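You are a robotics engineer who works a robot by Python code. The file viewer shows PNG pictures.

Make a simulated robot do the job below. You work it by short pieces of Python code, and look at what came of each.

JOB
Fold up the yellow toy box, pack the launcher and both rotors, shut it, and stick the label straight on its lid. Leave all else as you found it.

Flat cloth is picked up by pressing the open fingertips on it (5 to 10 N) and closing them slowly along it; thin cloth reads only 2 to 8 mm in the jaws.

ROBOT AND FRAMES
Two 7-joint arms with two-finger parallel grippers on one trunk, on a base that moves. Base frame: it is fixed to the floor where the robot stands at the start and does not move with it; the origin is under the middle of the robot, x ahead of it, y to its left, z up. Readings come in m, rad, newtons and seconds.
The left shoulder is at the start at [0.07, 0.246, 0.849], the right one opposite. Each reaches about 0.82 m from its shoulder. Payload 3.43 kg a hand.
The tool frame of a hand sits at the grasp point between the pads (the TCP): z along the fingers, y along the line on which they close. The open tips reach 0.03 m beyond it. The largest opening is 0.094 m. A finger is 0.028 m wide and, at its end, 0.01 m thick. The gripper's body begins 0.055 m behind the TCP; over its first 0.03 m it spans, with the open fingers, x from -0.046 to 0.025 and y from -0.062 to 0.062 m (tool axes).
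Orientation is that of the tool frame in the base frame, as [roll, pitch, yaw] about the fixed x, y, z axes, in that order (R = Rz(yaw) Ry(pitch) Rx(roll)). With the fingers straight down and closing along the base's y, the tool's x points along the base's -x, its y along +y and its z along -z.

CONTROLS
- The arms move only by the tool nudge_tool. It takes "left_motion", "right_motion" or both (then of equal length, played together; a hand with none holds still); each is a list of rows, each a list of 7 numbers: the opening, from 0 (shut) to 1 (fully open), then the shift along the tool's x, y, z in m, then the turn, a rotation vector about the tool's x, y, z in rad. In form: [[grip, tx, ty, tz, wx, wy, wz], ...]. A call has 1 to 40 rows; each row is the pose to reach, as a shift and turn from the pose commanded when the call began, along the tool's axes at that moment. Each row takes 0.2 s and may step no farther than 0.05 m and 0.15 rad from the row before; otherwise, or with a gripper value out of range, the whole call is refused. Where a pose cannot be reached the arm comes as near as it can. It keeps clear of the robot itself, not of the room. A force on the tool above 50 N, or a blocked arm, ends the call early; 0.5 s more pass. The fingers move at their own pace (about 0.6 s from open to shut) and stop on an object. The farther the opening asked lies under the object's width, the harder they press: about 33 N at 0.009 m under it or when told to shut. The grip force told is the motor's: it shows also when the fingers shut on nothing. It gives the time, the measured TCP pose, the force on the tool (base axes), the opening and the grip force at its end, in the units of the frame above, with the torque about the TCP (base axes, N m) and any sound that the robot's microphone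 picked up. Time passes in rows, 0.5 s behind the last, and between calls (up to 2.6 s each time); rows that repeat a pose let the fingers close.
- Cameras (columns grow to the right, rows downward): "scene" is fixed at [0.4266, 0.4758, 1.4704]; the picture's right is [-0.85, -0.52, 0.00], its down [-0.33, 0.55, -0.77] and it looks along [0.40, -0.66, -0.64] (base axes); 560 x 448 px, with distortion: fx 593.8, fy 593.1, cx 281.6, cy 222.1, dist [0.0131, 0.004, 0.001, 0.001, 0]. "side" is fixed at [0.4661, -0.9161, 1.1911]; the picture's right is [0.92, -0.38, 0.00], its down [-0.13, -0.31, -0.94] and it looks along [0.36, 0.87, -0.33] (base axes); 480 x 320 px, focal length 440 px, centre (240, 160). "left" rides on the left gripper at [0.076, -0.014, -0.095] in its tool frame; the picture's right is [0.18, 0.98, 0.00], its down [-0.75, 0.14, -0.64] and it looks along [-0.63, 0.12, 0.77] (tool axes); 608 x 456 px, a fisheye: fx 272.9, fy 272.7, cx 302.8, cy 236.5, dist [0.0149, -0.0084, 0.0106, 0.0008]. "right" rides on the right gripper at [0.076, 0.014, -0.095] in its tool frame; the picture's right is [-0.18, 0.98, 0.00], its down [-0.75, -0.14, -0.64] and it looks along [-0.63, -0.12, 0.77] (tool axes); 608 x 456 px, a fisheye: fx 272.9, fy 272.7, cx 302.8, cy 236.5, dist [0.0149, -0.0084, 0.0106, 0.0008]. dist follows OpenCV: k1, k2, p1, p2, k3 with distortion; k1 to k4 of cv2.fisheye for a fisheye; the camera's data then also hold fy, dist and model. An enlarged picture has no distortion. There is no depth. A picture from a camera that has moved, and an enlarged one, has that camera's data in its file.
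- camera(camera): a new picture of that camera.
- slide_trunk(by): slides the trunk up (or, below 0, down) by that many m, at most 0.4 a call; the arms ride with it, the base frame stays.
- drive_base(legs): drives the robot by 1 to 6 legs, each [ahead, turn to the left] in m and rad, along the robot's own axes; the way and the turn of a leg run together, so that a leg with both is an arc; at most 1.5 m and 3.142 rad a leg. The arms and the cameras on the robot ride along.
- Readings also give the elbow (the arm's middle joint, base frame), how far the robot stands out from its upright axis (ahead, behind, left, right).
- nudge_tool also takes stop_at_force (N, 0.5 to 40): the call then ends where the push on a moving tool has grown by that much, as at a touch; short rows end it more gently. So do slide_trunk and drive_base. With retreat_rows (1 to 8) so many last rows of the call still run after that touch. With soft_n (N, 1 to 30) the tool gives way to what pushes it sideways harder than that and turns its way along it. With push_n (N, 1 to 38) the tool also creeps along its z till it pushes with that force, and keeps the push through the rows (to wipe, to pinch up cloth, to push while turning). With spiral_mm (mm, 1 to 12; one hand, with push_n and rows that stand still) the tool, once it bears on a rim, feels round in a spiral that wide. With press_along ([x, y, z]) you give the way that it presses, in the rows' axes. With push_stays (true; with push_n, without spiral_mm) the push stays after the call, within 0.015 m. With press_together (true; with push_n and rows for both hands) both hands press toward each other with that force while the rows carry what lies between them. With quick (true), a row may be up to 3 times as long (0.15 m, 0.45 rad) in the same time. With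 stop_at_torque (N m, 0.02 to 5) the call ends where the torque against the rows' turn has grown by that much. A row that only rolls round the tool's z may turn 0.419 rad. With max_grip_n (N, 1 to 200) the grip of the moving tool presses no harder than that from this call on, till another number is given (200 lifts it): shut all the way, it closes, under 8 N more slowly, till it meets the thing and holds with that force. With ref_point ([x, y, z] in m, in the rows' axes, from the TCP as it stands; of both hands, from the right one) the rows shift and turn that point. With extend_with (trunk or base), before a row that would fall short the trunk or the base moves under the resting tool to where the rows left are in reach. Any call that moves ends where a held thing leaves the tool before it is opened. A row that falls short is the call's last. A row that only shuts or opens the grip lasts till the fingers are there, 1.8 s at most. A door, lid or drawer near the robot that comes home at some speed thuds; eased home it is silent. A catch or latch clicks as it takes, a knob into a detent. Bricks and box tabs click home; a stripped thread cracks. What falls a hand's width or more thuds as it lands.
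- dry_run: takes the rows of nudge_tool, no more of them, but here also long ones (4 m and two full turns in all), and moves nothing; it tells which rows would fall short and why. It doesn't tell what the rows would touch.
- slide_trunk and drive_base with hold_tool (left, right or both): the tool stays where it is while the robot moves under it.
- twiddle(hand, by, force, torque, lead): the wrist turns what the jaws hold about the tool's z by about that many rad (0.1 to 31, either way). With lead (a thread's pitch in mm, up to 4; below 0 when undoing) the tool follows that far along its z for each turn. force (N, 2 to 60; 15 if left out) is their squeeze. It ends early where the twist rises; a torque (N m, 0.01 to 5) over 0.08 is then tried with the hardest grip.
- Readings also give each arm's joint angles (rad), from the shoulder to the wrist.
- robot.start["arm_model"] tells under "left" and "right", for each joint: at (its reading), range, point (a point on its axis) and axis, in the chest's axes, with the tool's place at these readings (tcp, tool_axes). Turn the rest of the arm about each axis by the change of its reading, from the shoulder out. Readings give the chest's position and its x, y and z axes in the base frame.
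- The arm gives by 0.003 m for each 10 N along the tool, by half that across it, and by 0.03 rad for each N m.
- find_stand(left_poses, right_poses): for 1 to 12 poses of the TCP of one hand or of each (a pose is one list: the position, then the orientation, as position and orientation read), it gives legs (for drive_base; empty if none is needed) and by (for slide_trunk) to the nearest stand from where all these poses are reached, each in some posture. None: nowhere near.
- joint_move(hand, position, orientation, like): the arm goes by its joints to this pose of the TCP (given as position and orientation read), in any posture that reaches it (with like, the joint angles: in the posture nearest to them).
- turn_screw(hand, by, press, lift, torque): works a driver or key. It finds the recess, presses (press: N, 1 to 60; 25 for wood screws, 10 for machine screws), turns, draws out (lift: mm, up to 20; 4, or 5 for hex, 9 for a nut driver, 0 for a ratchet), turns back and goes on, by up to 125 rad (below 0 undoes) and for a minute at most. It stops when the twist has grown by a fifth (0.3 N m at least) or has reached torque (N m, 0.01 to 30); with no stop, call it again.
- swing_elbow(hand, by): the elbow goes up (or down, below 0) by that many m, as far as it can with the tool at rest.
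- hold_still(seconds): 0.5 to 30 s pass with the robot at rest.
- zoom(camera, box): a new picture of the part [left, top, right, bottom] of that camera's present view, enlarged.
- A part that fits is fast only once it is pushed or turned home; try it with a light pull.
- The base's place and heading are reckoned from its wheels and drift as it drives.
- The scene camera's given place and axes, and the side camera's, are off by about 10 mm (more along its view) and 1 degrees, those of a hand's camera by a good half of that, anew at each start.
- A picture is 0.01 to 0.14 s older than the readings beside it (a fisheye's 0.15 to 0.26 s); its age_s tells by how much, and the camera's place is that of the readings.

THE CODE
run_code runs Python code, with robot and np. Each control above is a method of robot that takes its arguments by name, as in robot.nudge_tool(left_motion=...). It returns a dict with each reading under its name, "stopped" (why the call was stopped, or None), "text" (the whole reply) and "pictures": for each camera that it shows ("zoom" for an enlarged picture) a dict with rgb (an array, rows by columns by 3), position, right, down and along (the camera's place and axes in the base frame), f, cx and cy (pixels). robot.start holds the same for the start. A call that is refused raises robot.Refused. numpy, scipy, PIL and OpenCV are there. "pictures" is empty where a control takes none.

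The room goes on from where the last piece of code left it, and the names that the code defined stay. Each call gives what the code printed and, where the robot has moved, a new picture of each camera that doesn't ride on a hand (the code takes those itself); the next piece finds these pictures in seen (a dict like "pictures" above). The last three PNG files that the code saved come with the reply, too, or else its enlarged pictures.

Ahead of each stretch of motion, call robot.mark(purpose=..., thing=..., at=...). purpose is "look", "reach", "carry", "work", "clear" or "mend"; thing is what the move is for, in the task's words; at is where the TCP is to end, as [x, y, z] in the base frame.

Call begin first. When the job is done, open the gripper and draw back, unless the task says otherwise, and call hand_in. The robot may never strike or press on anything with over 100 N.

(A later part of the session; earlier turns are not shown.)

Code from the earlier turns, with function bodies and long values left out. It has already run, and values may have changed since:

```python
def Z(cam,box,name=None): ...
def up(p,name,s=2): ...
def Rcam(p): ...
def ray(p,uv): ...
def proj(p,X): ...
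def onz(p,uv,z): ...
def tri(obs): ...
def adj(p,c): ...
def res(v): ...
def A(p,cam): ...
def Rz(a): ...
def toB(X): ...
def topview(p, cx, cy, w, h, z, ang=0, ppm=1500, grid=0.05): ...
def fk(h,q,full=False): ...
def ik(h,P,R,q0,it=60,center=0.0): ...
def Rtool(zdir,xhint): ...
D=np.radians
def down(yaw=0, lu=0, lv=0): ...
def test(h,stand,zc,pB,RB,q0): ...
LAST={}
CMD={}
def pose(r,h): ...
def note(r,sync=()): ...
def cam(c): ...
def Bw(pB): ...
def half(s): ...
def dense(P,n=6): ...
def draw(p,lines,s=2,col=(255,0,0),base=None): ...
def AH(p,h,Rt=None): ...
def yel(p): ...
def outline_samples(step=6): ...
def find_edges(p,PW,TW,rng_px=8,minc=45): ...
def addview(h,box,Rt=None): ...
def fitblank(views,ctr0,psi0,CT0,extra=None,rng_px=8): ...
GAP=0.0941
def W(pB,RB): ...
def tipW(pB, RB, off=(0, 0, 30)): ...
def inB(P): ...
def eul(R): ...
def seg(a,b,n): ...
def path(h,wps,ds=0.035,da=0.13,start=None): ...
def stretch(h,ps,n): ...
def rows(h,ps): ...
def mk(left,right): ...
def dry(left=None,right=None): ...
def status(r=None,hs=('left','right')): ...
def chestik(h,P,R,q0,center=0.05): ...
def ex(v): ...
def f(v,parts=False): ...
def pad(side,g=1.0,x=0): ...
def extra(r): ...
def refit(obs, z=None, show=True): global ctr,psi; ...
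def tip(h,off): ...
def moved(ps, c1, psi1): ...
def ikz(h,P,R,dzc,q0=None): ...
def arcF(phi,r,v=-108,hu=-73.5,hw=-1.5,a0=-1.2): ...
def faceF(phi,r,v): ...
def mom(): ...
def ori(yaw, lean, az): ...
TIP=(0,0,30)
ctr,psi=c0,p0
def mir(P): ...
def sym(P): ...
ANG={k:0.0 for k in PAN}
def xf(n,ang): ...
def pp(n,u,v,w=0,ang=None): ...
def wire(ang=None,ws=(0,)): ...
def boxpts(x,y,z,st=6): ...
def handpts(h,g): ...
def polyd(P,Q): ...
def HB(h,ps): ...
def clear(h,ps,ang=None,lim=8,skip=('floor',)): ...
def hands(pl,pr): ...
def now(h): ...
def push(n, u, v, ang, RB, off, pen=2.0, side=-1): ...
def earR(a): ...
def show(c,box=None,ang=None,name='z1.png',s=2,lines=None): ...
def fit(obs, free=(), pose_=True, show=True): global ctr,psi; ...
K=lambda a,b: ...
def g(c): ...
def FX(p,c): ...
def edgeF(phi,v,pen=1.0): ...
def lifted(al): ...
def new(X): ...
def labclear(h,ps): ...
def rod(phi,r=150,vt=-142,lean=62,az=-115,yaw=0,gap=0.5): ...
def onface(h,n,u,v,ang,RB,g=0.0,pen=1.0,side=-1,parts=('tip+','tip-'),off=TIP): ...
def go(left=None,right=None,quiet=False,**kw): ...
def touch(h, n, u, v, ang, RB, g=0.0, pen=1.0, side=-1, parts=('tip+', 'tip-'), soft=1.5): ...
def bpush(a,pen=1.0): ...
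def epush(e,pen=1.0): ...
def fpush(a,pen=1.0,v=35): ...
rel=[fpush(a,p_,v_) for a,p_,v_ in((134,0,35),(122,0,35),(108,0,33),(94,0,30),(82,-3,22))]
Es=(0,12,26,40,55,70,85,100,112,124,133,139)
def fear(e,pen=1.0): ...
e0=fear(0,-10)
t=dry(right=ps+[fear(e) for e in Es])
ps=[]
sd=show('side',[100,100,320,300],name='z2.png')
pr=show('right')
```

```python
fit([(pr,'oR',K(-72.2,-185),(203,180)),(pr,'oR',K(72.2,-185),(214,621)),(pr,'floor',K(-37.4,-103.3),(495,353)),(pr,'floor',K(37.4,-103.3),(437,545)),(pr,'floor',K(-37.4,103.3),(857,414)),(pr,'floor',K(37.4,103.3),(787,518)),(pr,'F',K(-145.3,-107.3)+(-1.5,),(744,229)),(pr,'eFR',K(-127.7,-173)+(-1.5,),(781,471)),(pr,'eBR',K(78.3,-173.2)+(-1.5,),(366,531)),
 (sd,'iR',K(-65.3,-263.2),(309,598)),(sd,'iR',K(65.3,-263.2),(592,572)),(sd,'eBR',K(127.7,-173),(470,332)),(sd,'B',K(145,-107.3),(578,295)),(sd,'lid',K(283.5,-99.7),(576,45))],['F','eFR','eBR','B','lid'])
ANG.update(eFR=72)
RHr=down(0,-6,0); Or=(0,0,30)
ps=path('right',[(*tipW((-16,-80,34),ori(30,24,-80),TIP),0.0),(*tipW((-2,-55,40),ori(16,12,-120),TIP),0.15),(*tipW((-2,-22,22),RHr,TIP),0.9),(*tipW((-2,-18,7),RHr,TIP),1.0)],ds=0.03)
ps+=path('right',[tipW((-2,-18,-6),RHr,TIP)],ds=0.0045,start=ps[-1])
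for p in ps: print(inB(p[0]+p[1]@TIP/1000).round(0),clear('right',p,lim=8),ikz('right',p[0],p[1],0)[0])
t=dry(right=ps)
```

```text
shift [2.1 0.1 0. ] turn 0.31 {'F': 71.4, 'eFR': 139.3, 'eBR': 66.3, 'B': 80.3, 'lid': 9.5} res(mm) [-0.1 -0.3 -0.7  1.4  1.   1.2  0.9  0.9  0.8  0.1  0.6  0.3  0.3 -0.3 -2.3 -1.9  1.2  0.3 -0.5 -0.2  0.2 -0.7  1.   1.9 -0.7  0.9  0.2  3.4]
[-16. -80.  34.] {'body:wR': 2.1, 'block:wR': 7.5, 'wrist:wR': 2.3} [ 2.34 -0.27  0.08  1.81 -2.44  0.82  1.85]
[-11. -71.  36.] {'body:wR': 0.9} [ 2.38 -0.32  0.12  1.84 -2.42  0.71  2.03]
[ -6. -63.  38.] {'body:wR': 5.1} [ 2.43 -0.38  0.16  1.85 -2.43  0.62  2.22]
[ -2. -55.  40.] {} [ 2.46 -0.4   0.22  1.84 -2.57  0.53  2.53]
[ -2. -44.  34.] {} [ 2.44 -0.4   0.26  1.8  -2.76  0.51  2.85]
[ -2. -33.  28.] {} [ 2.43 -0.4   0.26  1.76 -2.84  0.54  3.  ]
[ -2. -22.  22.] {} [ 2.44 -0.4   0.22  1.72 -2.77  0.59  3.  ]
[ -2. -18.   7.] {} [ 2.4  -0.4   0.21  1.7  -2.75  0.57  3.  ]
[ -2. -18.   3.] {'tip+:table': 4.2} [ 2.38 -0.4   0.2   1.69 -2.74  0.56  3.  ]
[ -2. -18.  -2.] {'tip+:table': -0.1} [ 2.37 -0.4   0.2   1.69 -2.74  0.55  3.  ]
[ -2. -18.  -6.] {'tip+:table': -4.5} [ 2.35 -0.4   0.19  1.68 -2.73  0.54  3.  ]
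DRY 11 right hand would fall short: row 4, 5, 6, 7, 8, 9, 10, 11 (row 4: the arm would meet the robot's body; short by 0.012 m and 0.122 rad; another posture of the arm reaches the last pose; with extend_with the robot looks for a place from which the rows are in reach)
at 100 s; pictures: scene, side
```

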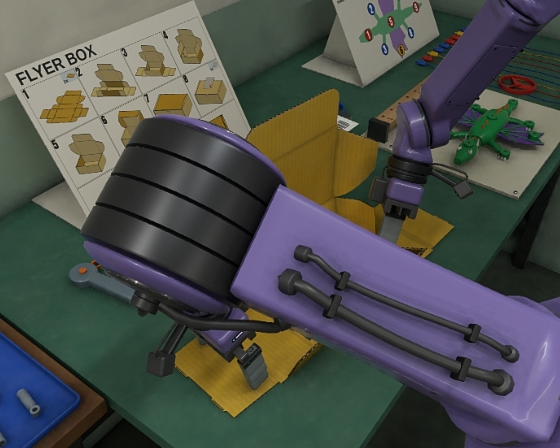

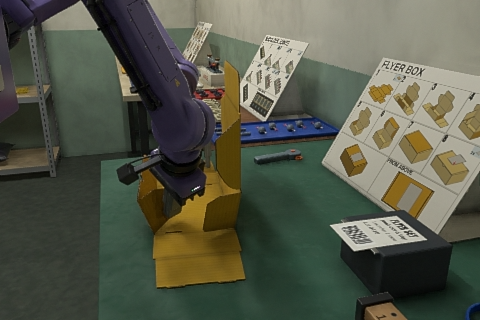

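```python
RHr=down(90,0,-22); Or=(14,0,30); gH=0.6
ps=path('right',[(*tipW((-17,-72,36),ori(45,26,-85),TIP),0.0),(*tipW((-14,-35,30),ori(75,24,-90),TIP),0.25),(*tipW((-14,-5,7),RHr,Or),gH)],ds=0.03)
ps+=path('right',[tipW((-14,-5,-7),RHr,Or)],ds=0.0047,start=ps[-1])
for p in ps: print(inB(p[0]+p[1]@TIP/1000).round(0),clear('right',p,lim=10),ikz('right',p[0],p[1],0)[0])
t=dry(right=ps)
RA=ori(90,74,-90)
pA=(*tipW((0,-100,85),RA,TIP),1.0); print(ikz('right',pA[0],pA[1],0),clear('right',pA,lim=20),labclear('right',pA))
```

```text
[-27. -75.  31.] {'fin-:eFR': 8.9, 'body:wR': 3.2} [ 2.33 -0.22  0.1   1.85 -2.41  0.8   1.63]
[-17. -72.  36.] {'body:wR': 0.0, 'wrist:wR': 8.2} [ 2.34 -0.21  0.12  1.85 -2.39  0.75  1.56]
[-16. -65.  35.] {'body:wR': 0.0, 'wrist:wR': 9.8} [ 2.34 -0.22  0.14  1.84 -2.4   0.73  1.49]
[-16. -57.  34.] {'body:wR': 2.8} [ 2.34 -0.23  0.16  1.84 -2.4   0.7   1.41]
[-15. -50.  32.] {'body:wR': 7.0} [ 2.34 -0.23  0.18  1.83 -2.4   0.67  1.34]
[-15. -42.  31.] {'body:wR': 8.9} [ 2.34 -0.24  0.2   1.82 -2.41  0.65  1.27]
[-14. -35.  30.] {} [ 2.34 -0.25  0.21  1.82 -2.41  0.62  1.19]
[-14. -21.  24.] {} [ 2.32 -0.28  0.24  1.79 -2.42  0.6   1.16]
[-14.  -6.  18.] {} [ 2.3  -0.31  0.26  1.76 -2.44  0.58  1.13]
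[-14.   8.  12.] {'tip-:table': 10.0} [ 2.28 -0.34  0.28  1.72 -2.46  0.57  1.11]
[-14.   8.   8.] {'cam:eFR': 6.4, 'tip-:table': 5.3} [ 2.26 -0.34  0.27  1.72 -2.46  0.56  1.1 ]
[-14.   8.   3.] {'cam:eFR': 1.9, 'tip-:table': 0.7} [ 2.25 -0.34  0.27  1.71 -2.45  0.55  1.1 ]
[-14.   8.  -2.] {'cam:eFR': 0.0, 'tip-:table': -4.0} [ 2.23 -0.34  0.27  1.71 -2.45  0.54  1.09]
DRY 13 every row is in reach
(array([ 2.04,  0.4 ,  0.16,  1.69, -2.48,  1.34,  0.09]), np.float64(0.0)) {'tip+:eFR': 0.0, 'fin+:eFR': 0.3, 'tip-:eBR': 3.9, 'fin-:eBR': 1.7, 'tip-:wR': 3.1, 'fin-:wR': 0.0} 148.0
at 100 s; pictures: scene, side
```

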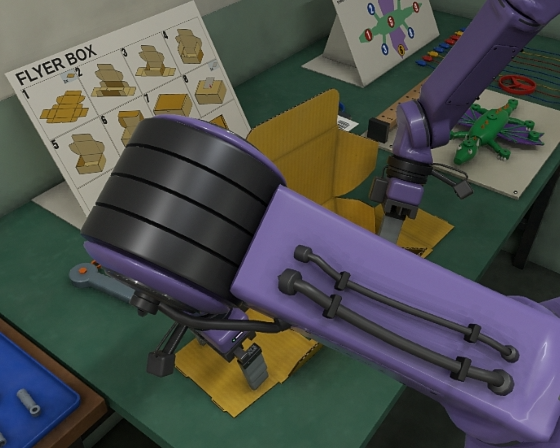

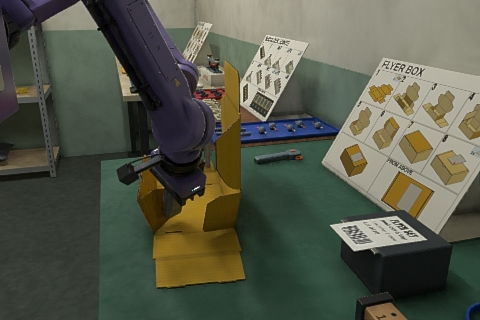

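```python
RHr=down(90,0,-14)
ps=path('right',[(*tipW((-20,-66,32),ori(42,24,-85),TIP),0.0),(*tipW((-14,-30,28),ori(72,18,-90),TIP),0.25),(*tipW((-14,-12,7),RHr,Or),gH)],ds=0.03)
ps+=path('right',[tipW((-14,-12,-7),RHr,Or)],ds=0.0047,start=ps[-1])
print([clear('right',p,lim=6) for p in ps])
robot.mark(purpose="reach",thing="box floor (hold it down)",at=ps[-1][0].tolist())
t=dry(right=ps)
if 'every row' in t: go(right=ps)
def bearL(e,pen=1.0):
    return touch('left','eBL',73.3+27,108.7+44,{'eBL':e},ori(np.interp(e,[0,135],[-15,-5]),np.interp(e,[0,60,135],[48,46,42]),np.interp(e,[0,60,135],[74,85,118])),pen=pen)
def fearL(e,pen=1.0):
    return touch('left','eFL',-73.3-26,108.7+44,{'eFL':e},ori(np.interp(e,[0,135],[-20,-30]),np.interp(e,[0,60,135],[22,28,28]),np.interp(e,[0,60,135],[145,125,78])),pen=pen)
qA=[1.9,0.7,1.0,1.7,-0.8,-1.1,0.6]
for dzc in(0,-0.08,-0.14):
    print(dzc)
    for nm,p in[('b0',bearL(0,-10)),('b70',bearL(70)),('b139',bearL(139)),('f0',fearL(0,-10)),('f70',fearL(70)),('f139',fearL(139)),('lift',tipW((0,268,-3),down(0,0,3),pad(1))),('top',tipW((0,115,140),down(0,0,20),pad(1))),('pinch',tipW((0,108,25),down(0),TIP))]:
        print(' ',nm,*ikz('left',p[0],p[1],dzc,qA))
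    print('  right',ikz('right',*CMD['right'],dzc),ikz('right',*tipW((0,-120,70),down(90,0,-12),TIP),dzc))
sd=show('side',[100,100,320,300],name='z2.png'); pr=show('right')
```

```text
[{'body:wR': 3.7}, {'body:wR': 0.0}, {'body:wR': 5.3}, {}, {}, {}, {}, {}, {}, {}, {'tip-:table': 5.3}, {'tip-:table': 0.7}, {'tip-:table': -4.0}]
DRY 13 right hand would fall short: row 10, 11, 12, 13 (row 10: the arm would meet the robot's body; short by 0.005 m and 0.052 rad; another posture of the arm reaches the last pose; with extend_with the robot looks for a place from which the rows are in reach)
0
  b0 [ 1.45  0.61  1.18  0.94 -0.04 -1.49  0.15] 0.0
  b70 [ 1.55  0.93  1.15  1.59 -0.45 -0.93  0.21] 0.0
  b139 [ 1.84  0.83  0.79  1.94 -1.51 -0.27  1.02] 0.0
  f0 [ 2.01  1.04  0.64  2.48 -2.   -0.98  1.58] 0.0
  f70 [ 1.97  1.08  0.75  2.25 -1.61 -0.7   0.94] 0.0
  f139 [ 1.79  0.81  0.98  1.92 -0.89 -0.91  0.54] 0.0
  lift [ 2.01  0.78  0.67  1.87 -1.08 -1.05  1.17] 0.0
  top [ 2.14  0.7   0.98  1.89 -0.68 -1.14  1.24] 0.0
  pinch [ 2.02  0.43  0.76  1.8  -0.94 -1.08  1.4 ] 0.0
  right (array([ 2.31, -0.22,  0.09,  1.85, -2.42,  0.85,  1.7 ]), np.float64(0.0)) (array([ 2.48, -0.34,  0.05,  1.85, -2.61,  0.8 ,  1.  ]), np.float64(0.0))
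-0.08
  b0 [ 1.62  0.69  1.16  1.09 -0.02 -1.54  0.3 ] 0.0
  b70 [ 1.74  0.99  1.13  1.68 -0.42 -1.03  0.38] 0.0
  b139 [ 1.97  0.94  0.89  2.04 -1.29 -0.5   1.  ] 0.0
  f0 [ 2.26  1.16  0.72  2.51 -1.6  -1.14  1.43] 0.0356
  f70 [ 2.12  1.18  0.87  2.32 -1.31 -0.94  0.91] 0.0
  f139 [ 1.95  0.87  1.04  1.99 -0.74 -1.08  0.63] 0.0
  lift [ 2.17  0.87  0.74  1.93 -0.92 -1.28  1.21] 0.0
  top [ 2.25  0.71  1.06  1.84 -0.5  -1.35  1.3 ] 0.0
  pinch [ 2.17  0.5   0.84  1.85 -0.77 -1.26  1.41] 0.0
  right (array([ 2.55, -0.24,  0.09,  1.91, -2.53,  1.02,  1.78]), np.float64(0.0)) (array([ 2.69, -0.36,  0.04,  1.86, -2.73,  1.02,  1.01]), np.float64(0.0))
-0.14
  b0 [ 1.74  0.72  1.15  1.14  0.02 -1.61  0.41] 0.0
  b70 [ 1.87  1.01  1.14  1.71 -0.38 -1.14  0.5 ] 0.0
  b139 [ 2.06  0.99  0.98  2.07 -1.14 -0.66  1.02] 0.0
  f0 [ 2.34  1.24  0.9   2.51 -1.29 -1.31  1.37] 0.0394
  f70 [ 2.2   1.22  0.99  2.33 -1.09 -1.12  0.92] 0.0
  f139 [ 2.05  0.89  1.1   1.99 -0.61 -1.22  0.7 ] 0.0
  lift [ 2.27  0.9   0.8   1.94 -0.78 -1.45  1.25] 0.0
  top [ 2.32  0.69  1.12  1.76 -0.36 -1.5   1.35] 0.0
  pinch [ 2.26  0.53  0.9   1.84 -0.63 -1.42  1.43] 0.0
  right (array([ 2.7 , -0.25,  0.08,  1.92, -2.63,  1.18,  1.82]), np.float64(0.0)) (array([ 2.81, -0.37,  0.02,  1.83, -2.82,  1.21,  1.  ]), np.float64(0.0))
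at 100 s; pictures: scene, side, z2.png, z1.png
```

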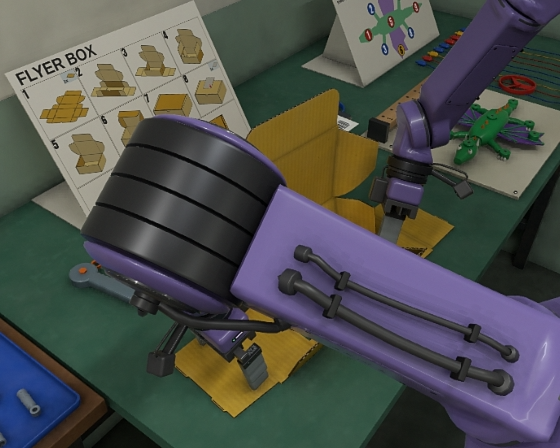

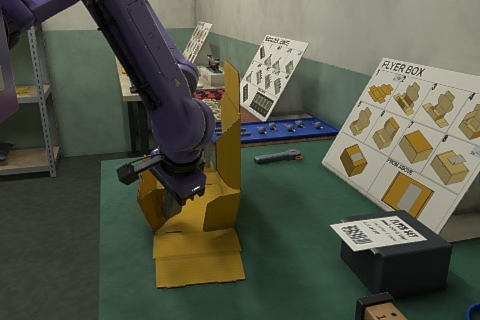

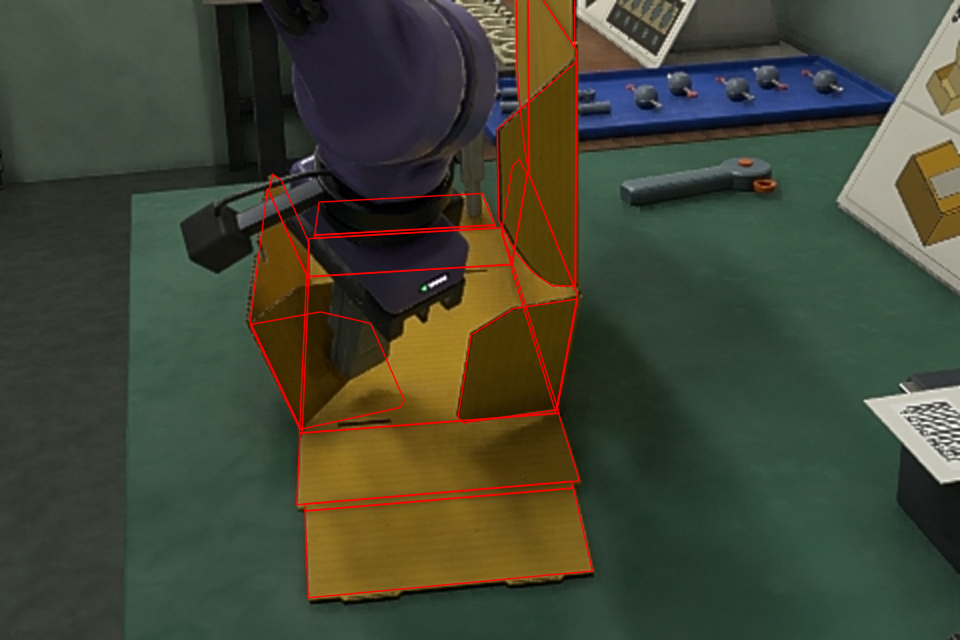

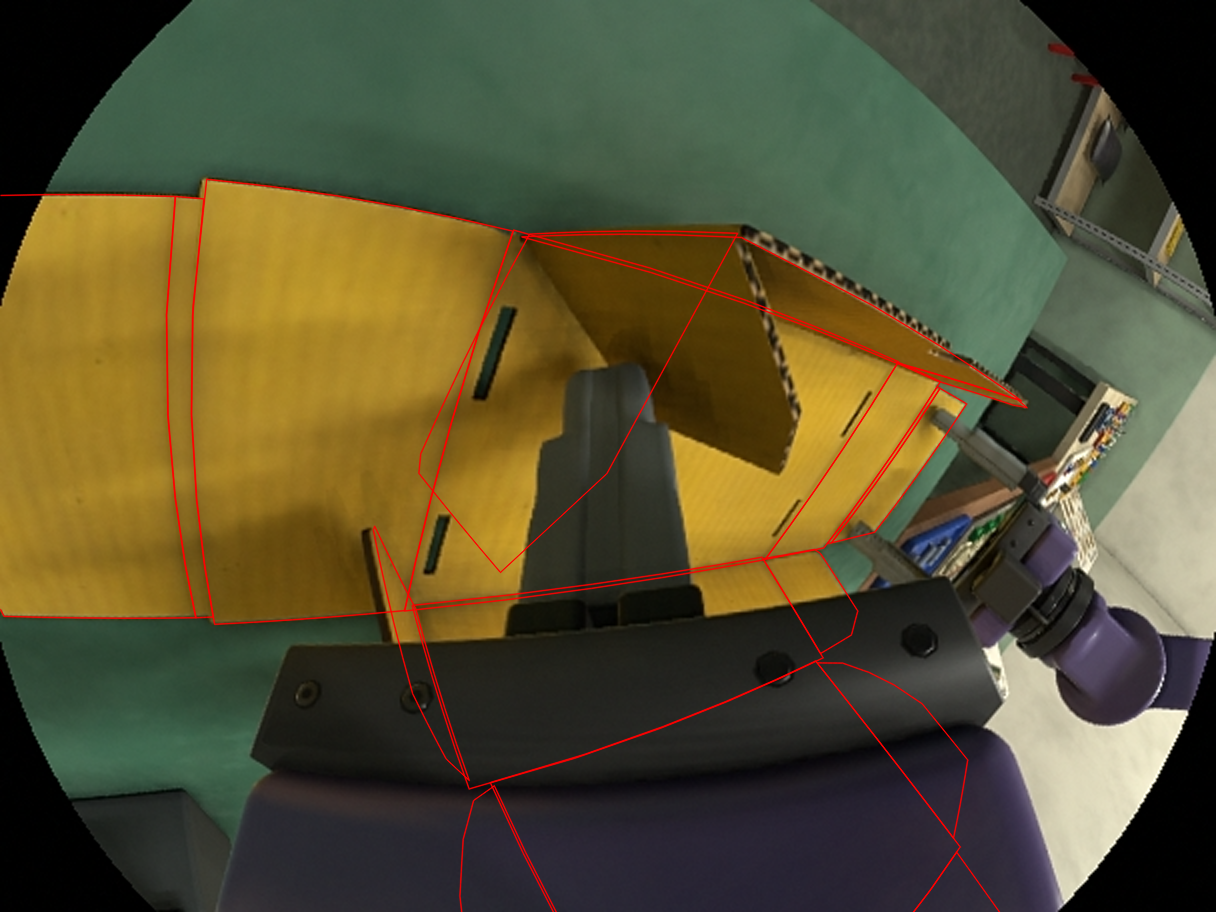

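```python
def fkW(h,q):
    Rc=np.array(LAST['chest axes']).T; p,r=fk(h,q); return np.array(LAST['chest position'])+Rc@p,Rc@r
def sweep(h,q0,q1,g,n=12,other=None):
    for s in np.linspace(0,1,n+1):
        P,R=fkW(h,np.array(q0)+(np.array(q1)-np.array(q0))*s); p=(P,R,g)
        o=other or now('left' if h=='right' else 'right')
        print(round(s,2),inB(P+R@TIP/1000).round(0),(Rz(psi).T@R[:,2]).round(2),clear(h,p,lim=20),hands(*((o,p) if h=='right' else (p,o))))
pu=tipW((-50,-125,115),ori(45,20,-100),TIP)
q0,e=chestik('right',*pu,LAST['right_joint angles'],center=0.0); print(q0,e)
for tgt in[((-30,-60,115),ori(70,16,-110)),((-40,-110,115),ori(60,25,-120))]:
    p1=tipW(*tgt,TIP); q1,e=chestik('right',*p1,[1.9,0.6,0.9,1.9,-1.0,-1.0,0.5]); print(q1,e)
    sweep('right',q0,q1,0.0,8)
```

```text
[ 2.719  -0.1696  0.1074  2.1404 -2.4964  0.7118  1.6238] 1.9595863267680437e-06
[ 2.025   0.6322  1.0551  2.0135 -1.0269 -1.0983  0.296 ] 2.4910604888861044e-16
0.0 [ -50. -125.  115.] [ 0.06  0.34 -0.94] {} 297.2
0.12 [-31. -81. 103.] [ 0.15  0.42 -0.89] {} 251.9
0.25 [-16. -47.  99.] [ 0.24  0.46 -0.85] {} 217.6
0.38 [ -3. -25.  99.] [ 0.32  0.47 -0.83] {} 195.8
0.5 [  5. -16. 100.] [ 0.36  0.43 -0.83] {} 186.1
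0.62 [  6. -17. 102.] [ 0.36  0.38 -0.85] {} 186.9
0.75 [  0. -26. 104.] [ 0.31  0.33 -0.89] {} 195.7
0.88 [-12. -41. 108.] [ 0.22  0.29 -0.93] {} 210.6
1.0 [-30. -60. 115.] [ 0.09  0.26 -0.96] {} 231.1
[ 2.0916  0.9232  0.9441  2.2224 -1.2526 -0.9362  0.3929] 2.5112779125442487e-16
0.0 [ -50. -125.  115.] [ 0.06  0.34 -0.94] {} 297.2
0.12 [-41. -87. 104.] [ 0.13  0.44 -0.89] {} 259.4
0.25 [-32. -59. 101.] [ 0.21  0.5  -0.84] {} 231.3
0.38 [-24. -43. 103.] [ 0.28  0.52 -0.81] {} 214.8
0.5 [-18. -39. 107.] [ 0.32  0.51 -0.8 ] {} 210.2
0.62 [-15. -45. 110.] [ 0.35  0.48 -0.81] {} 216.3
0.75 [-18. -60. 112.] [ 0.33  0.44 -0.84] {} 231.3
0.88 [-26. -83. 113.] [ 0.29  0.4  -0.87] {} 253.5
1.0 [ -40. -110.  115.] [ 0.21  0.37 -0.91] {} 281.7
at 100 s; pictures: none, as the robot has not moved
```

```python
def jm(h,ps,like):
    q,e=chestik(h,ps[0],ps[1],like); assert e<1e-3,(q,e)
    r=note(robot.joint_move(hand=h,position=ps[0].tolist(),orientation=eul(ps[1]),like=q.tolist()),(h,)); extra(r); status(hs=[h]); return r
robot.mark(purpose="reach",thing="box floor (hold it down)",at=tipW((-14,-15,0),RHr,Or)[0].tolist())
ps=path('right',[(*tipW((-26,-108,45),ori(37,26,-82),TIP),0.0),(*tipW((-48,-122,118),ori(45,20,-100),TIP),0.0)],ds=0.03)
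t=dry(right=ps)
if 'every row' in t:
    go(right=ps,quiet=True)
    jm('right',tipW((-28,-45,115),ori(78,15,-105),TIP),[2.0,0.63,1.05,2.0,-1.0,-1.1,0.3])
    ANG.update(eFR=75)
    ps=path('right',[(*tipW((-14,-14,7),RHr,Or),gH)],ds=0.03); ps+=path('right',[tipW((-14,-14,-7),RHr,Or)],ds=0.0047,start=ps[-1])
    t=dry(right=ps)
    if 'every row' in t: go(right=ps)
sd=show('side',[100,100,320,300],name='z2.png'); pr=show('right')
```

```text
DRY 5 every row is in reach
 r tcp [-29.9 -53.2 146. ] err [0. 0. 0.] 0.0 F [-0.1 -0.2 -0.3] T [-0.01  0.03 -0.03] gap 0.0 26.2 q [ 2.   0.6  1.   2.  -1.  -1.1  0.1]
DRY 7 every row is in reach
 l tcp [  3.8 213.4  32.2] err [ 2.1 -2.2  8.6] 0.006 F [ 2.6  0.1 25.5] T [ 0.13  0.38 -0.11] gap 0.0938 0.1 q [2.2 0.6 0.3 1.8 2.3 0.6 1.8]
 r tcp [-14.8  -7.7  32. ] err [-0.8 -0.1  6.5] 0.006 F [-2.  -2.3 19.3] T [-0.19  0.23  0.08] gap 0.0558 0.1 q [ 1.7  0.3  1.   1.7 -1.1 -1.  -0.1]
at 105 s; pictures: scene, side, z2.png, z1.png
```

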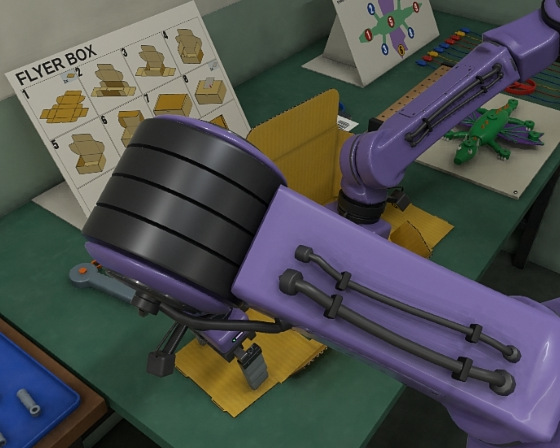

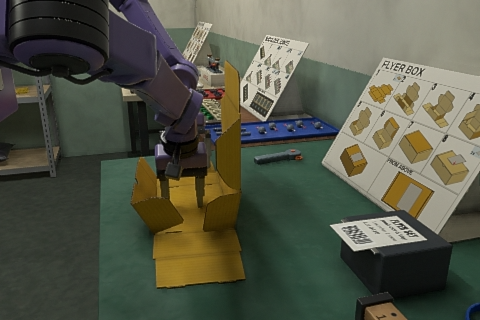

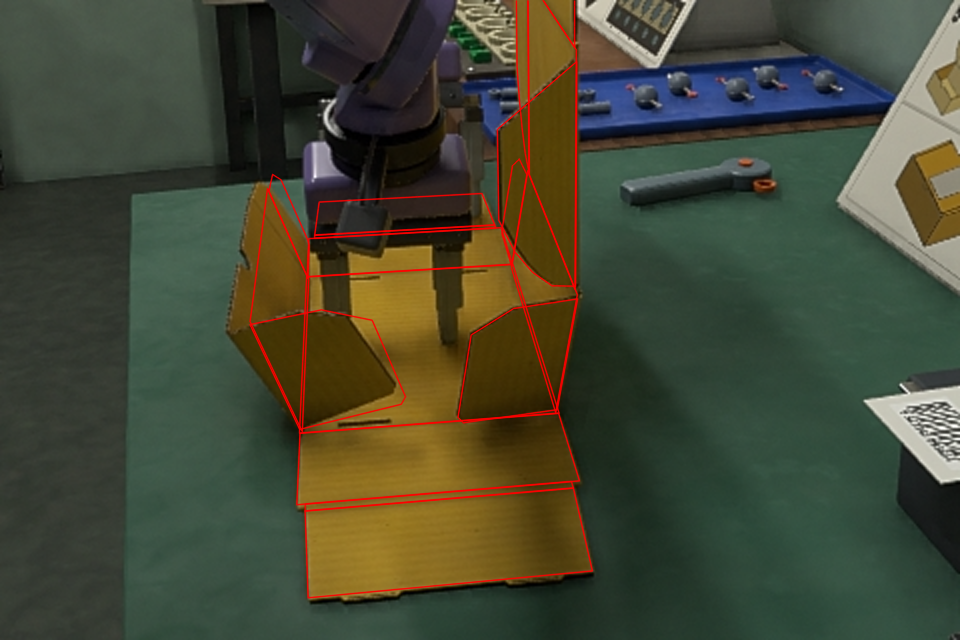

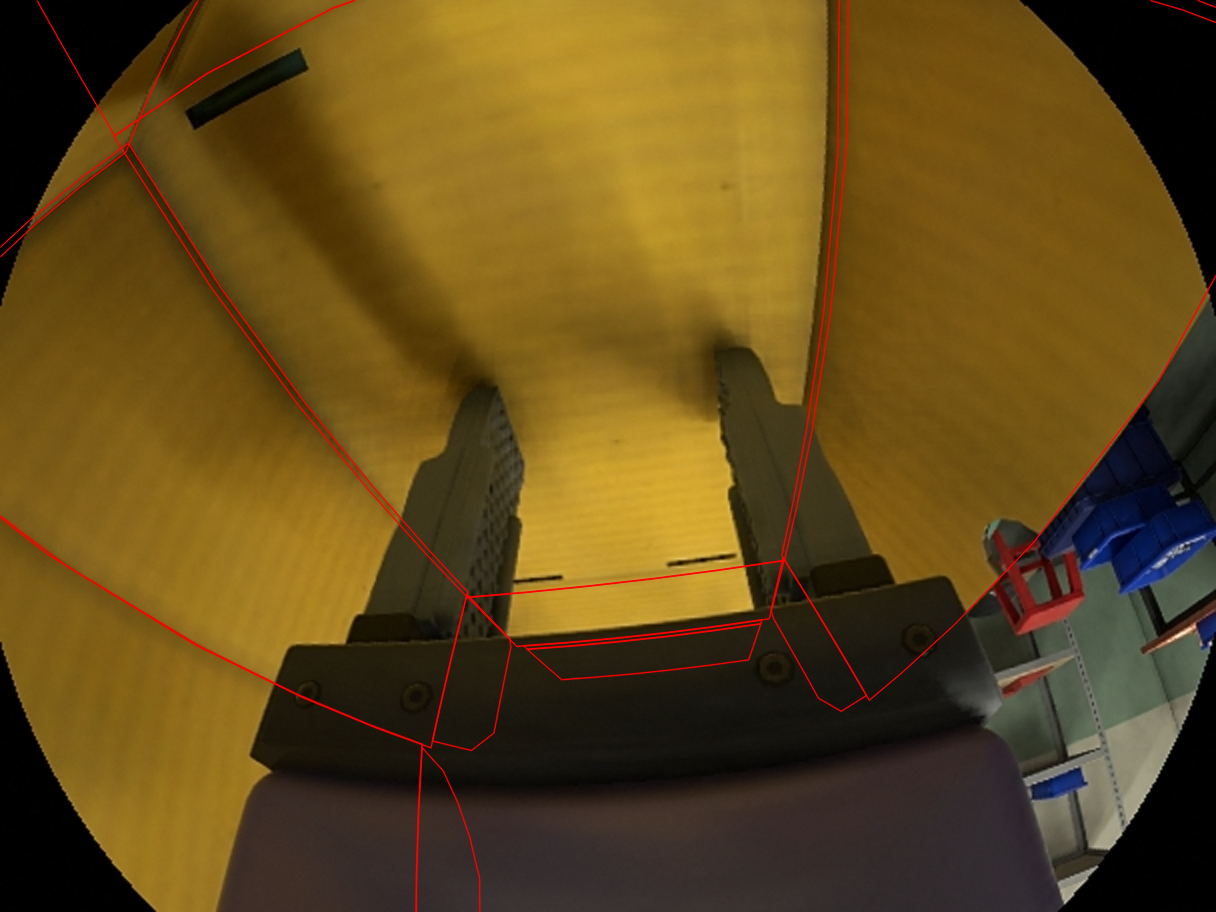

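```python
fit([(sd,'F',K(-145.3,-107.3)+(-1.5,),(229,331)),(sd,'eFR',K(-127.7,-173)+(-1.5,),(357,320)),(sd,'eFR',K(-78.3,-173.2)+(-1.5,),(394,385)),(sd,'eFL',K(-127.7,173),(263,182))],['F','eFR'],pose_=False)
pu=tipW((0,240,105),down(-75,0,20),TIP)
q0,e=chestik('left',*pu,LAST['left_joint angles'],center=0.0); print(q0,e)
for tgt in[((70,235,105),ori(-25,35,85)),((110,225,100),ori(-15,42,80))]:
    p1=tipW(*tgt,TIP); q1,e=chestik('left',*p1,[1.6,0.8,1.1,1.4,-0.3,-1.2,0.3]); print(q1,e)
    sweep('left',q0,q1,0.3,8)
print(inB([[1.0227,0.048,0.82],[0.91,0.04,0.81],[1.065,-0.035,0.8]]))
```

```text
shift [-0. -0.  0.] turn 0.0 {'F': 63.6, 'eFR': 73.9} res(mm) [ 1.1 -0.8 -4.1 -2.8  1.5  1.5  5.5  1.2]
[2.5288 0.7304 0.2225 1.9117 2.3482 0.9053 1.8202] 5.854702651096566e-06
[ 1.8055  1.0125  1.0852  1.4856 -0.401  -1.3573  0.1689] 3.35256686430755e-16
0.0 [ -0. 240. 105.] [ 0.   -0.34 -0.94] {} 200.4
0.12 [ 85. 252. 107.] [ 0.33 -0.25 -0.91] {} 229.9
0.25 [158. 236. 140.] [ 0.6  -0.3  -0.74] {} 230.0
0.38 [197. 201. 187.] [ 0.72 -0.45 -0.52] {} 211.9
0.5 [199. 160. 225.] [ 0.68 -0.65 -0.33] {} 201.8
0.62 [170. 131. 235.] [ 0.5  -0.82 -0.27] {} 178.8
0.75 [129. 128. 212.] [ 0.28 -0.89 -0.37] {'tip+:wL': 16.6, 'fin+:wL': 14.9} 155.7
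0.88 [ 92. 161. 162.] [ 0.08 -0.81 -0.58] {'tip+:wL': 3.2, 'tip-:wL': 0.0, 'fin-:wL': 6.6} 158.8
1.0 [ 70. 235. 105.] [-0.05 -0.57 -0.82] {} 204.0
[ 1.681   0.8196  1.1252  1.1377 -0.1268 -1.5232  0.2397] 4.009538638834285e-16
0.0 [ -0. 240. 105.] [ 0.   -0.34 -0.94] {} 200.4
0.12 [101. 255. 112.] [ 0.35 -0.24 -0.9 ] {} 235.4
0.25 [186. 242. 151.] [ 0.64 -0.29 -0.72] {} 242.6
0.38 [234. 207. 201.] [ 0.76 -0.44 -0.47] {} 234.6
0.5 [242. 167. 239.] [ 0.72 -0.64 -0.28] {} 226.1
0.62 [220. 136. 248.] [ 0.54 -0.81 -0.22] {} 213.2
0.75 [182. 130. 220.] [ 0.3  -0.9  -0.31] {} 186.2
0.88 [143. 158. 165.] [ 0.07 -0.86 -0.51] {} 181.5
1.0 [110. 225. 100.] [-0.12 -0.66 -0.74] {} 209.9
[[288.9301 258.3037  17.2   ]
 [181.1153 224.5212   7.2   ]
 [349.2361 187.3003  -2.8   ]]
at 105 s; pictures: none, as the robot has not moved
```

```python
b0=bearL(0,-10)
robot.mark(purpose="reach",thing="left back ear",at=b0[0].tolist())
ps=path('left',[(*tipW((2,222,25),down(-88,0,16),TIP),0.9),(*tipW((0,245,105),down(-75,0,20),TIP),0.0)],ds=0.03)
t=dry(ps)
if 'every row' in t:
    go(ps,quiet=True)
    jm('left',tipW((115,238,98),ori(-15,42,80),TIP),[1.68,0.82,1.12,1.14,-0.13,-1.5,0.24])
    ps=path('left',[b0],ds=0.035); print([clear('left',p,lim=8) for p in ps])
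    t=dry(ps+[bearL(e) for e in Es])
    if 'every row' in t: go(ps)
sc=show('scene',[180,80,460,400],name='z2.png'); pl=show('left')
```

```text
DRY 5 every row is in reach
 l tcp [118.1 259.6 120.2] err [0. 0. 0.] 0.0 F [-0.6  0.6 -0.5] T [-0.01 -0.02  0.  ] gap 0.0001 23.6 q [ 1.7  0.8  1.   1.1 -0.  -1.5  0.2]
[{}, {}, {}, {'fin-:eBL': 7.7}]
DRY 16 every row is in reach
 l tcp [111.3 169.7  40.1] err [ 0.3 -4.8  1.9] 0.009 F [0.1 0.  0.3] T [ 0.02 -0.01 -0.04] gap 0.0001 23.1 q [ 1.5  0.6  1.   1.   0.1 -1.4  0.1]
 r tcp [-14.6  -7.4  31.9] err [-0.6  0.3  6.4] 0.01 F [-4.4 -4.7 21.9] T [-0.27  0.18 -0.03] gap 0.0558 0.2 q [ 1.7  0.3  1.   1.7 -1.1 -1.  -0.1]
at 112 s; pictures: scene, side, z2.png, z1.png
```

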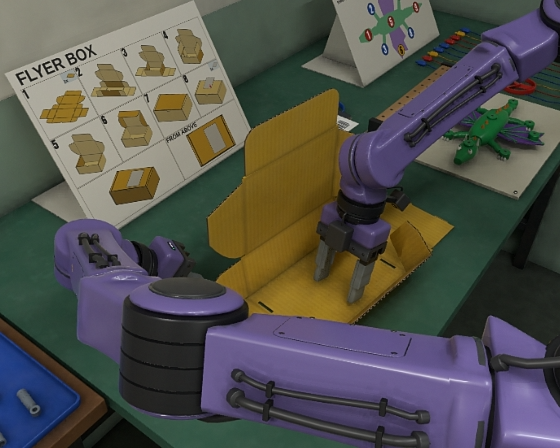

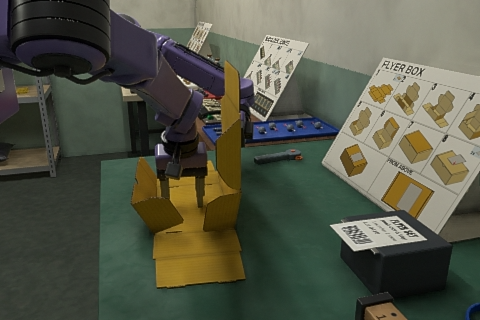

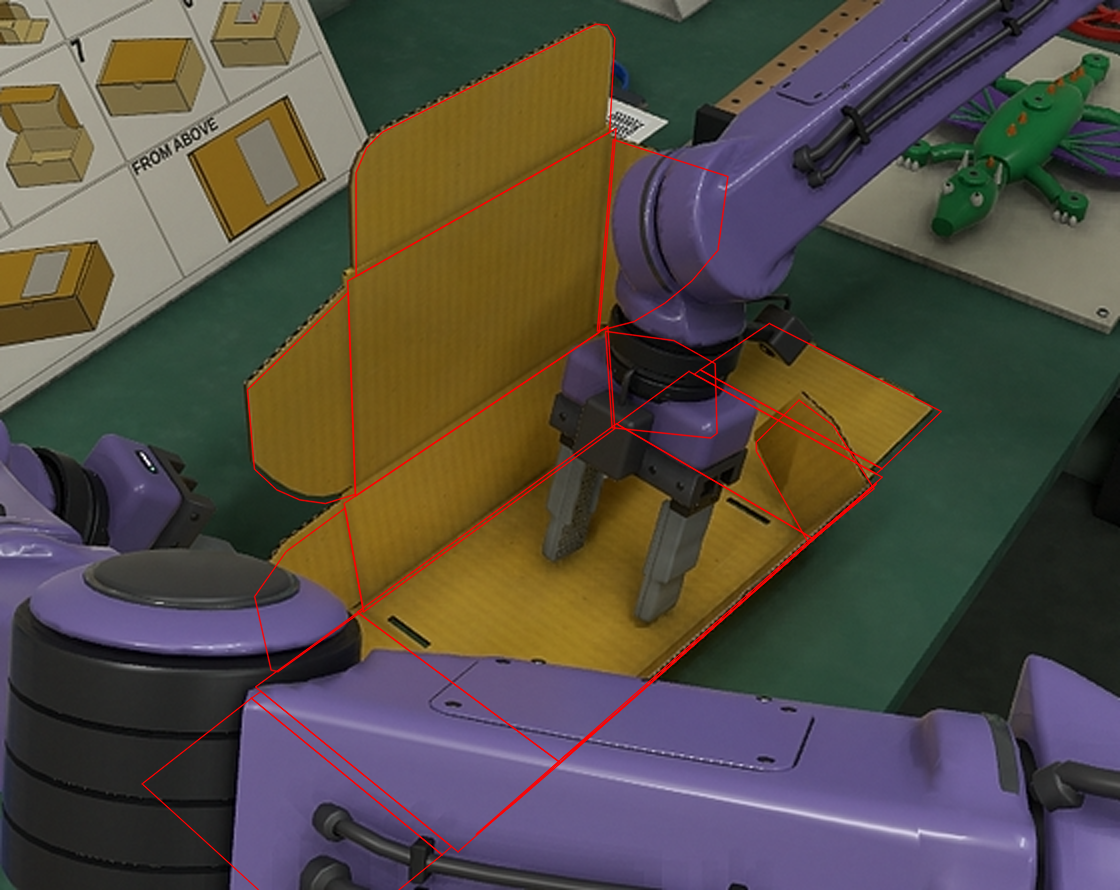

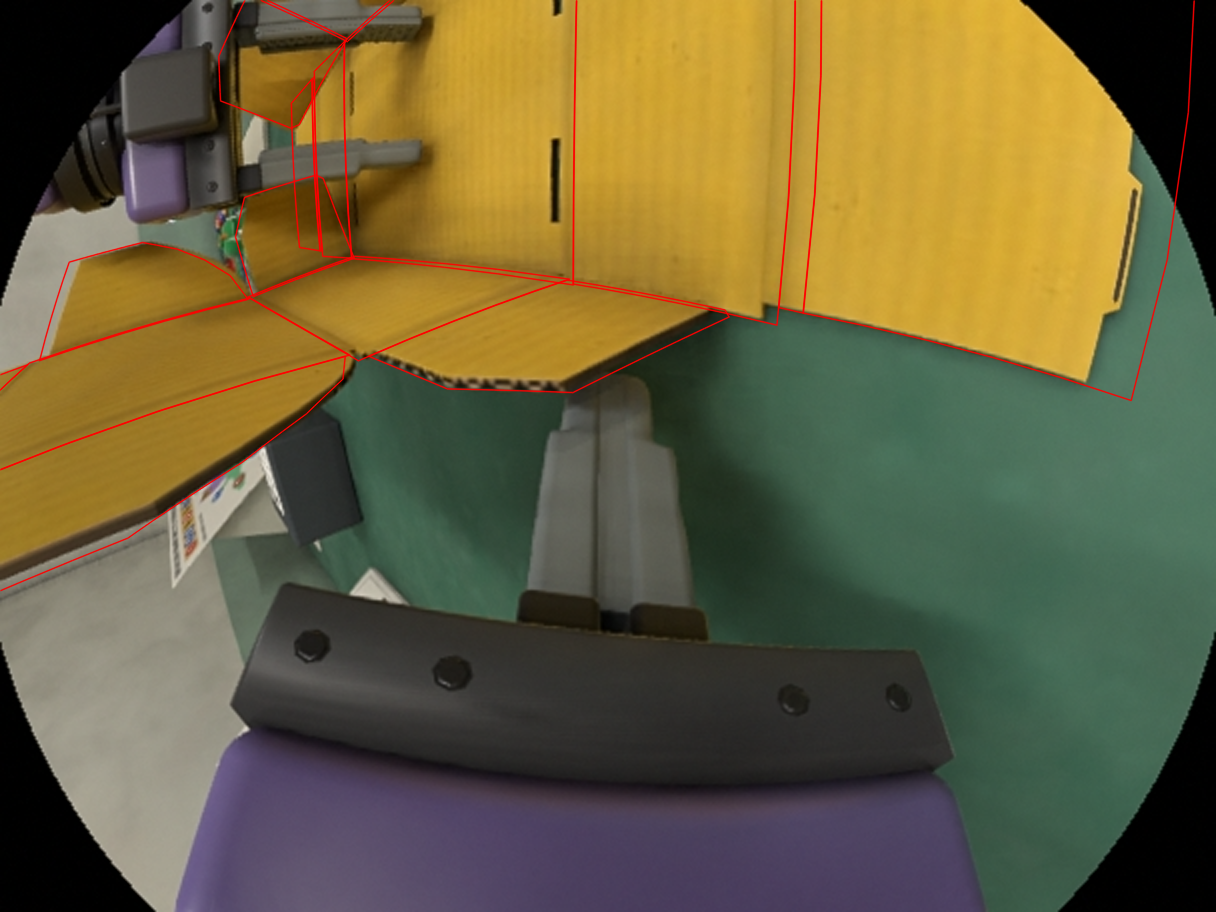

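```python
print(inB(pl['position']))
fit([(pl,'iL',K(65.3,263.2),(1087,381)),(pl,'oL',K(72.2,185),(761,319)),(pl,'bL',K(68,185.5),(765,303)),(pl,'floor',K(37.4,103.3),(555,180)),(pl,'floor',K(37.4,-103.3),(354,205)),(pl,'floor',K(-37.4,-103.3),(351,94)),(pl,'eBL',K(127.7,173),(565,382)),(pl,'eBL',K(141,149),(453,380)),(pl,'wL',K(206.3,164),(152,508)),(pl,'eFR',K(-78.3,-173.2),(295,127)),
  (sd,'iR',K(-65.3,-263.2),(309,598)),(sd,'iR',K(65.3,-263.2),(592,572))],['oL','iL','B','lid'])
sd2=show('side',[120,130,260,230],name='z2.png')
```

```text
[ 47.3225 247.7458 115.2543]
shift [-0.4 -3.2  0. ] turn -0.05 {'oL': 2.8, 'iL': -21.7, 'B': 79.7, 'lid': 12.4} res(mm) [  4.3  -5.4  -0.4   2.1  -0.6   1.5  -1.5  -1.9  -2.1  -0.4  -2.4  -2.   -1.9   3.8  -6.2   3.7 -13.6   4.7  -2.6   0.6  -1.5   2.6   0.1   2. ]
at 112 s; pictures: z2.png
```

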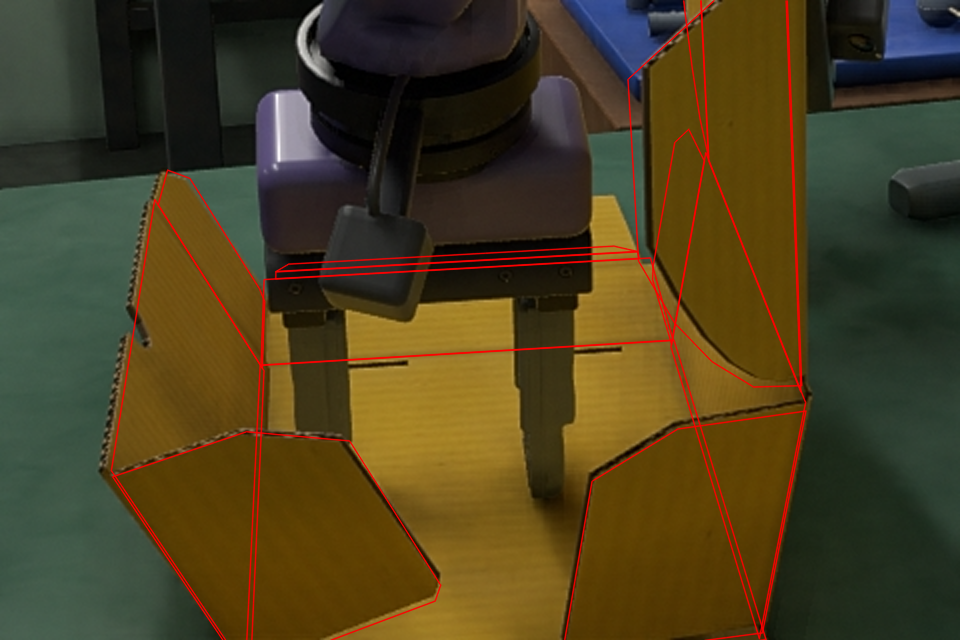

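```python
ANG.update(oL=0,iL=0,B=80,lid=9.5); ctr=Bw((0.4,3.2,0)); psi+=D(0.05)
def handwire(h,ps=None):
    P,R,g=ps or now(h); a=g*GAP*500; L=[]
    def bx(x,y,z):
        for zz in z: L.append([(x[0],y[0],zz),(x[1],y[0],zz),(x[1],y[1],zz),(x[0],y[1],zz),(x[0],y[0],zz)])
        for xx in x:
            for yy in y: L.append([(xx,yy,z[0]),(xx,yy,z[1])])
    for s in(1,-1): bx((-14,14),(s*a,s*(a+10)),(8,30))
    bx((-25,25),(-56,56),(-75,-55))
    return [P+np.array(l)/1000@R.T for l in L]
pl=show('left',name='z1.png'); print(pl['age_s'],inB(pl['position']))
sc=show('scene',[130,220,260,324],name='z2.png',lines=wire()+handwire('left'))
sd2=show('side',[120,90,290,220],name='z3.png',lines=wire()+handwire('right')+handwire('left'))
```

```text
0.222 [ 47.3728 247.7656 115.2543]
at 112 s; pictures: z1.png, z2.png, z3.png
```

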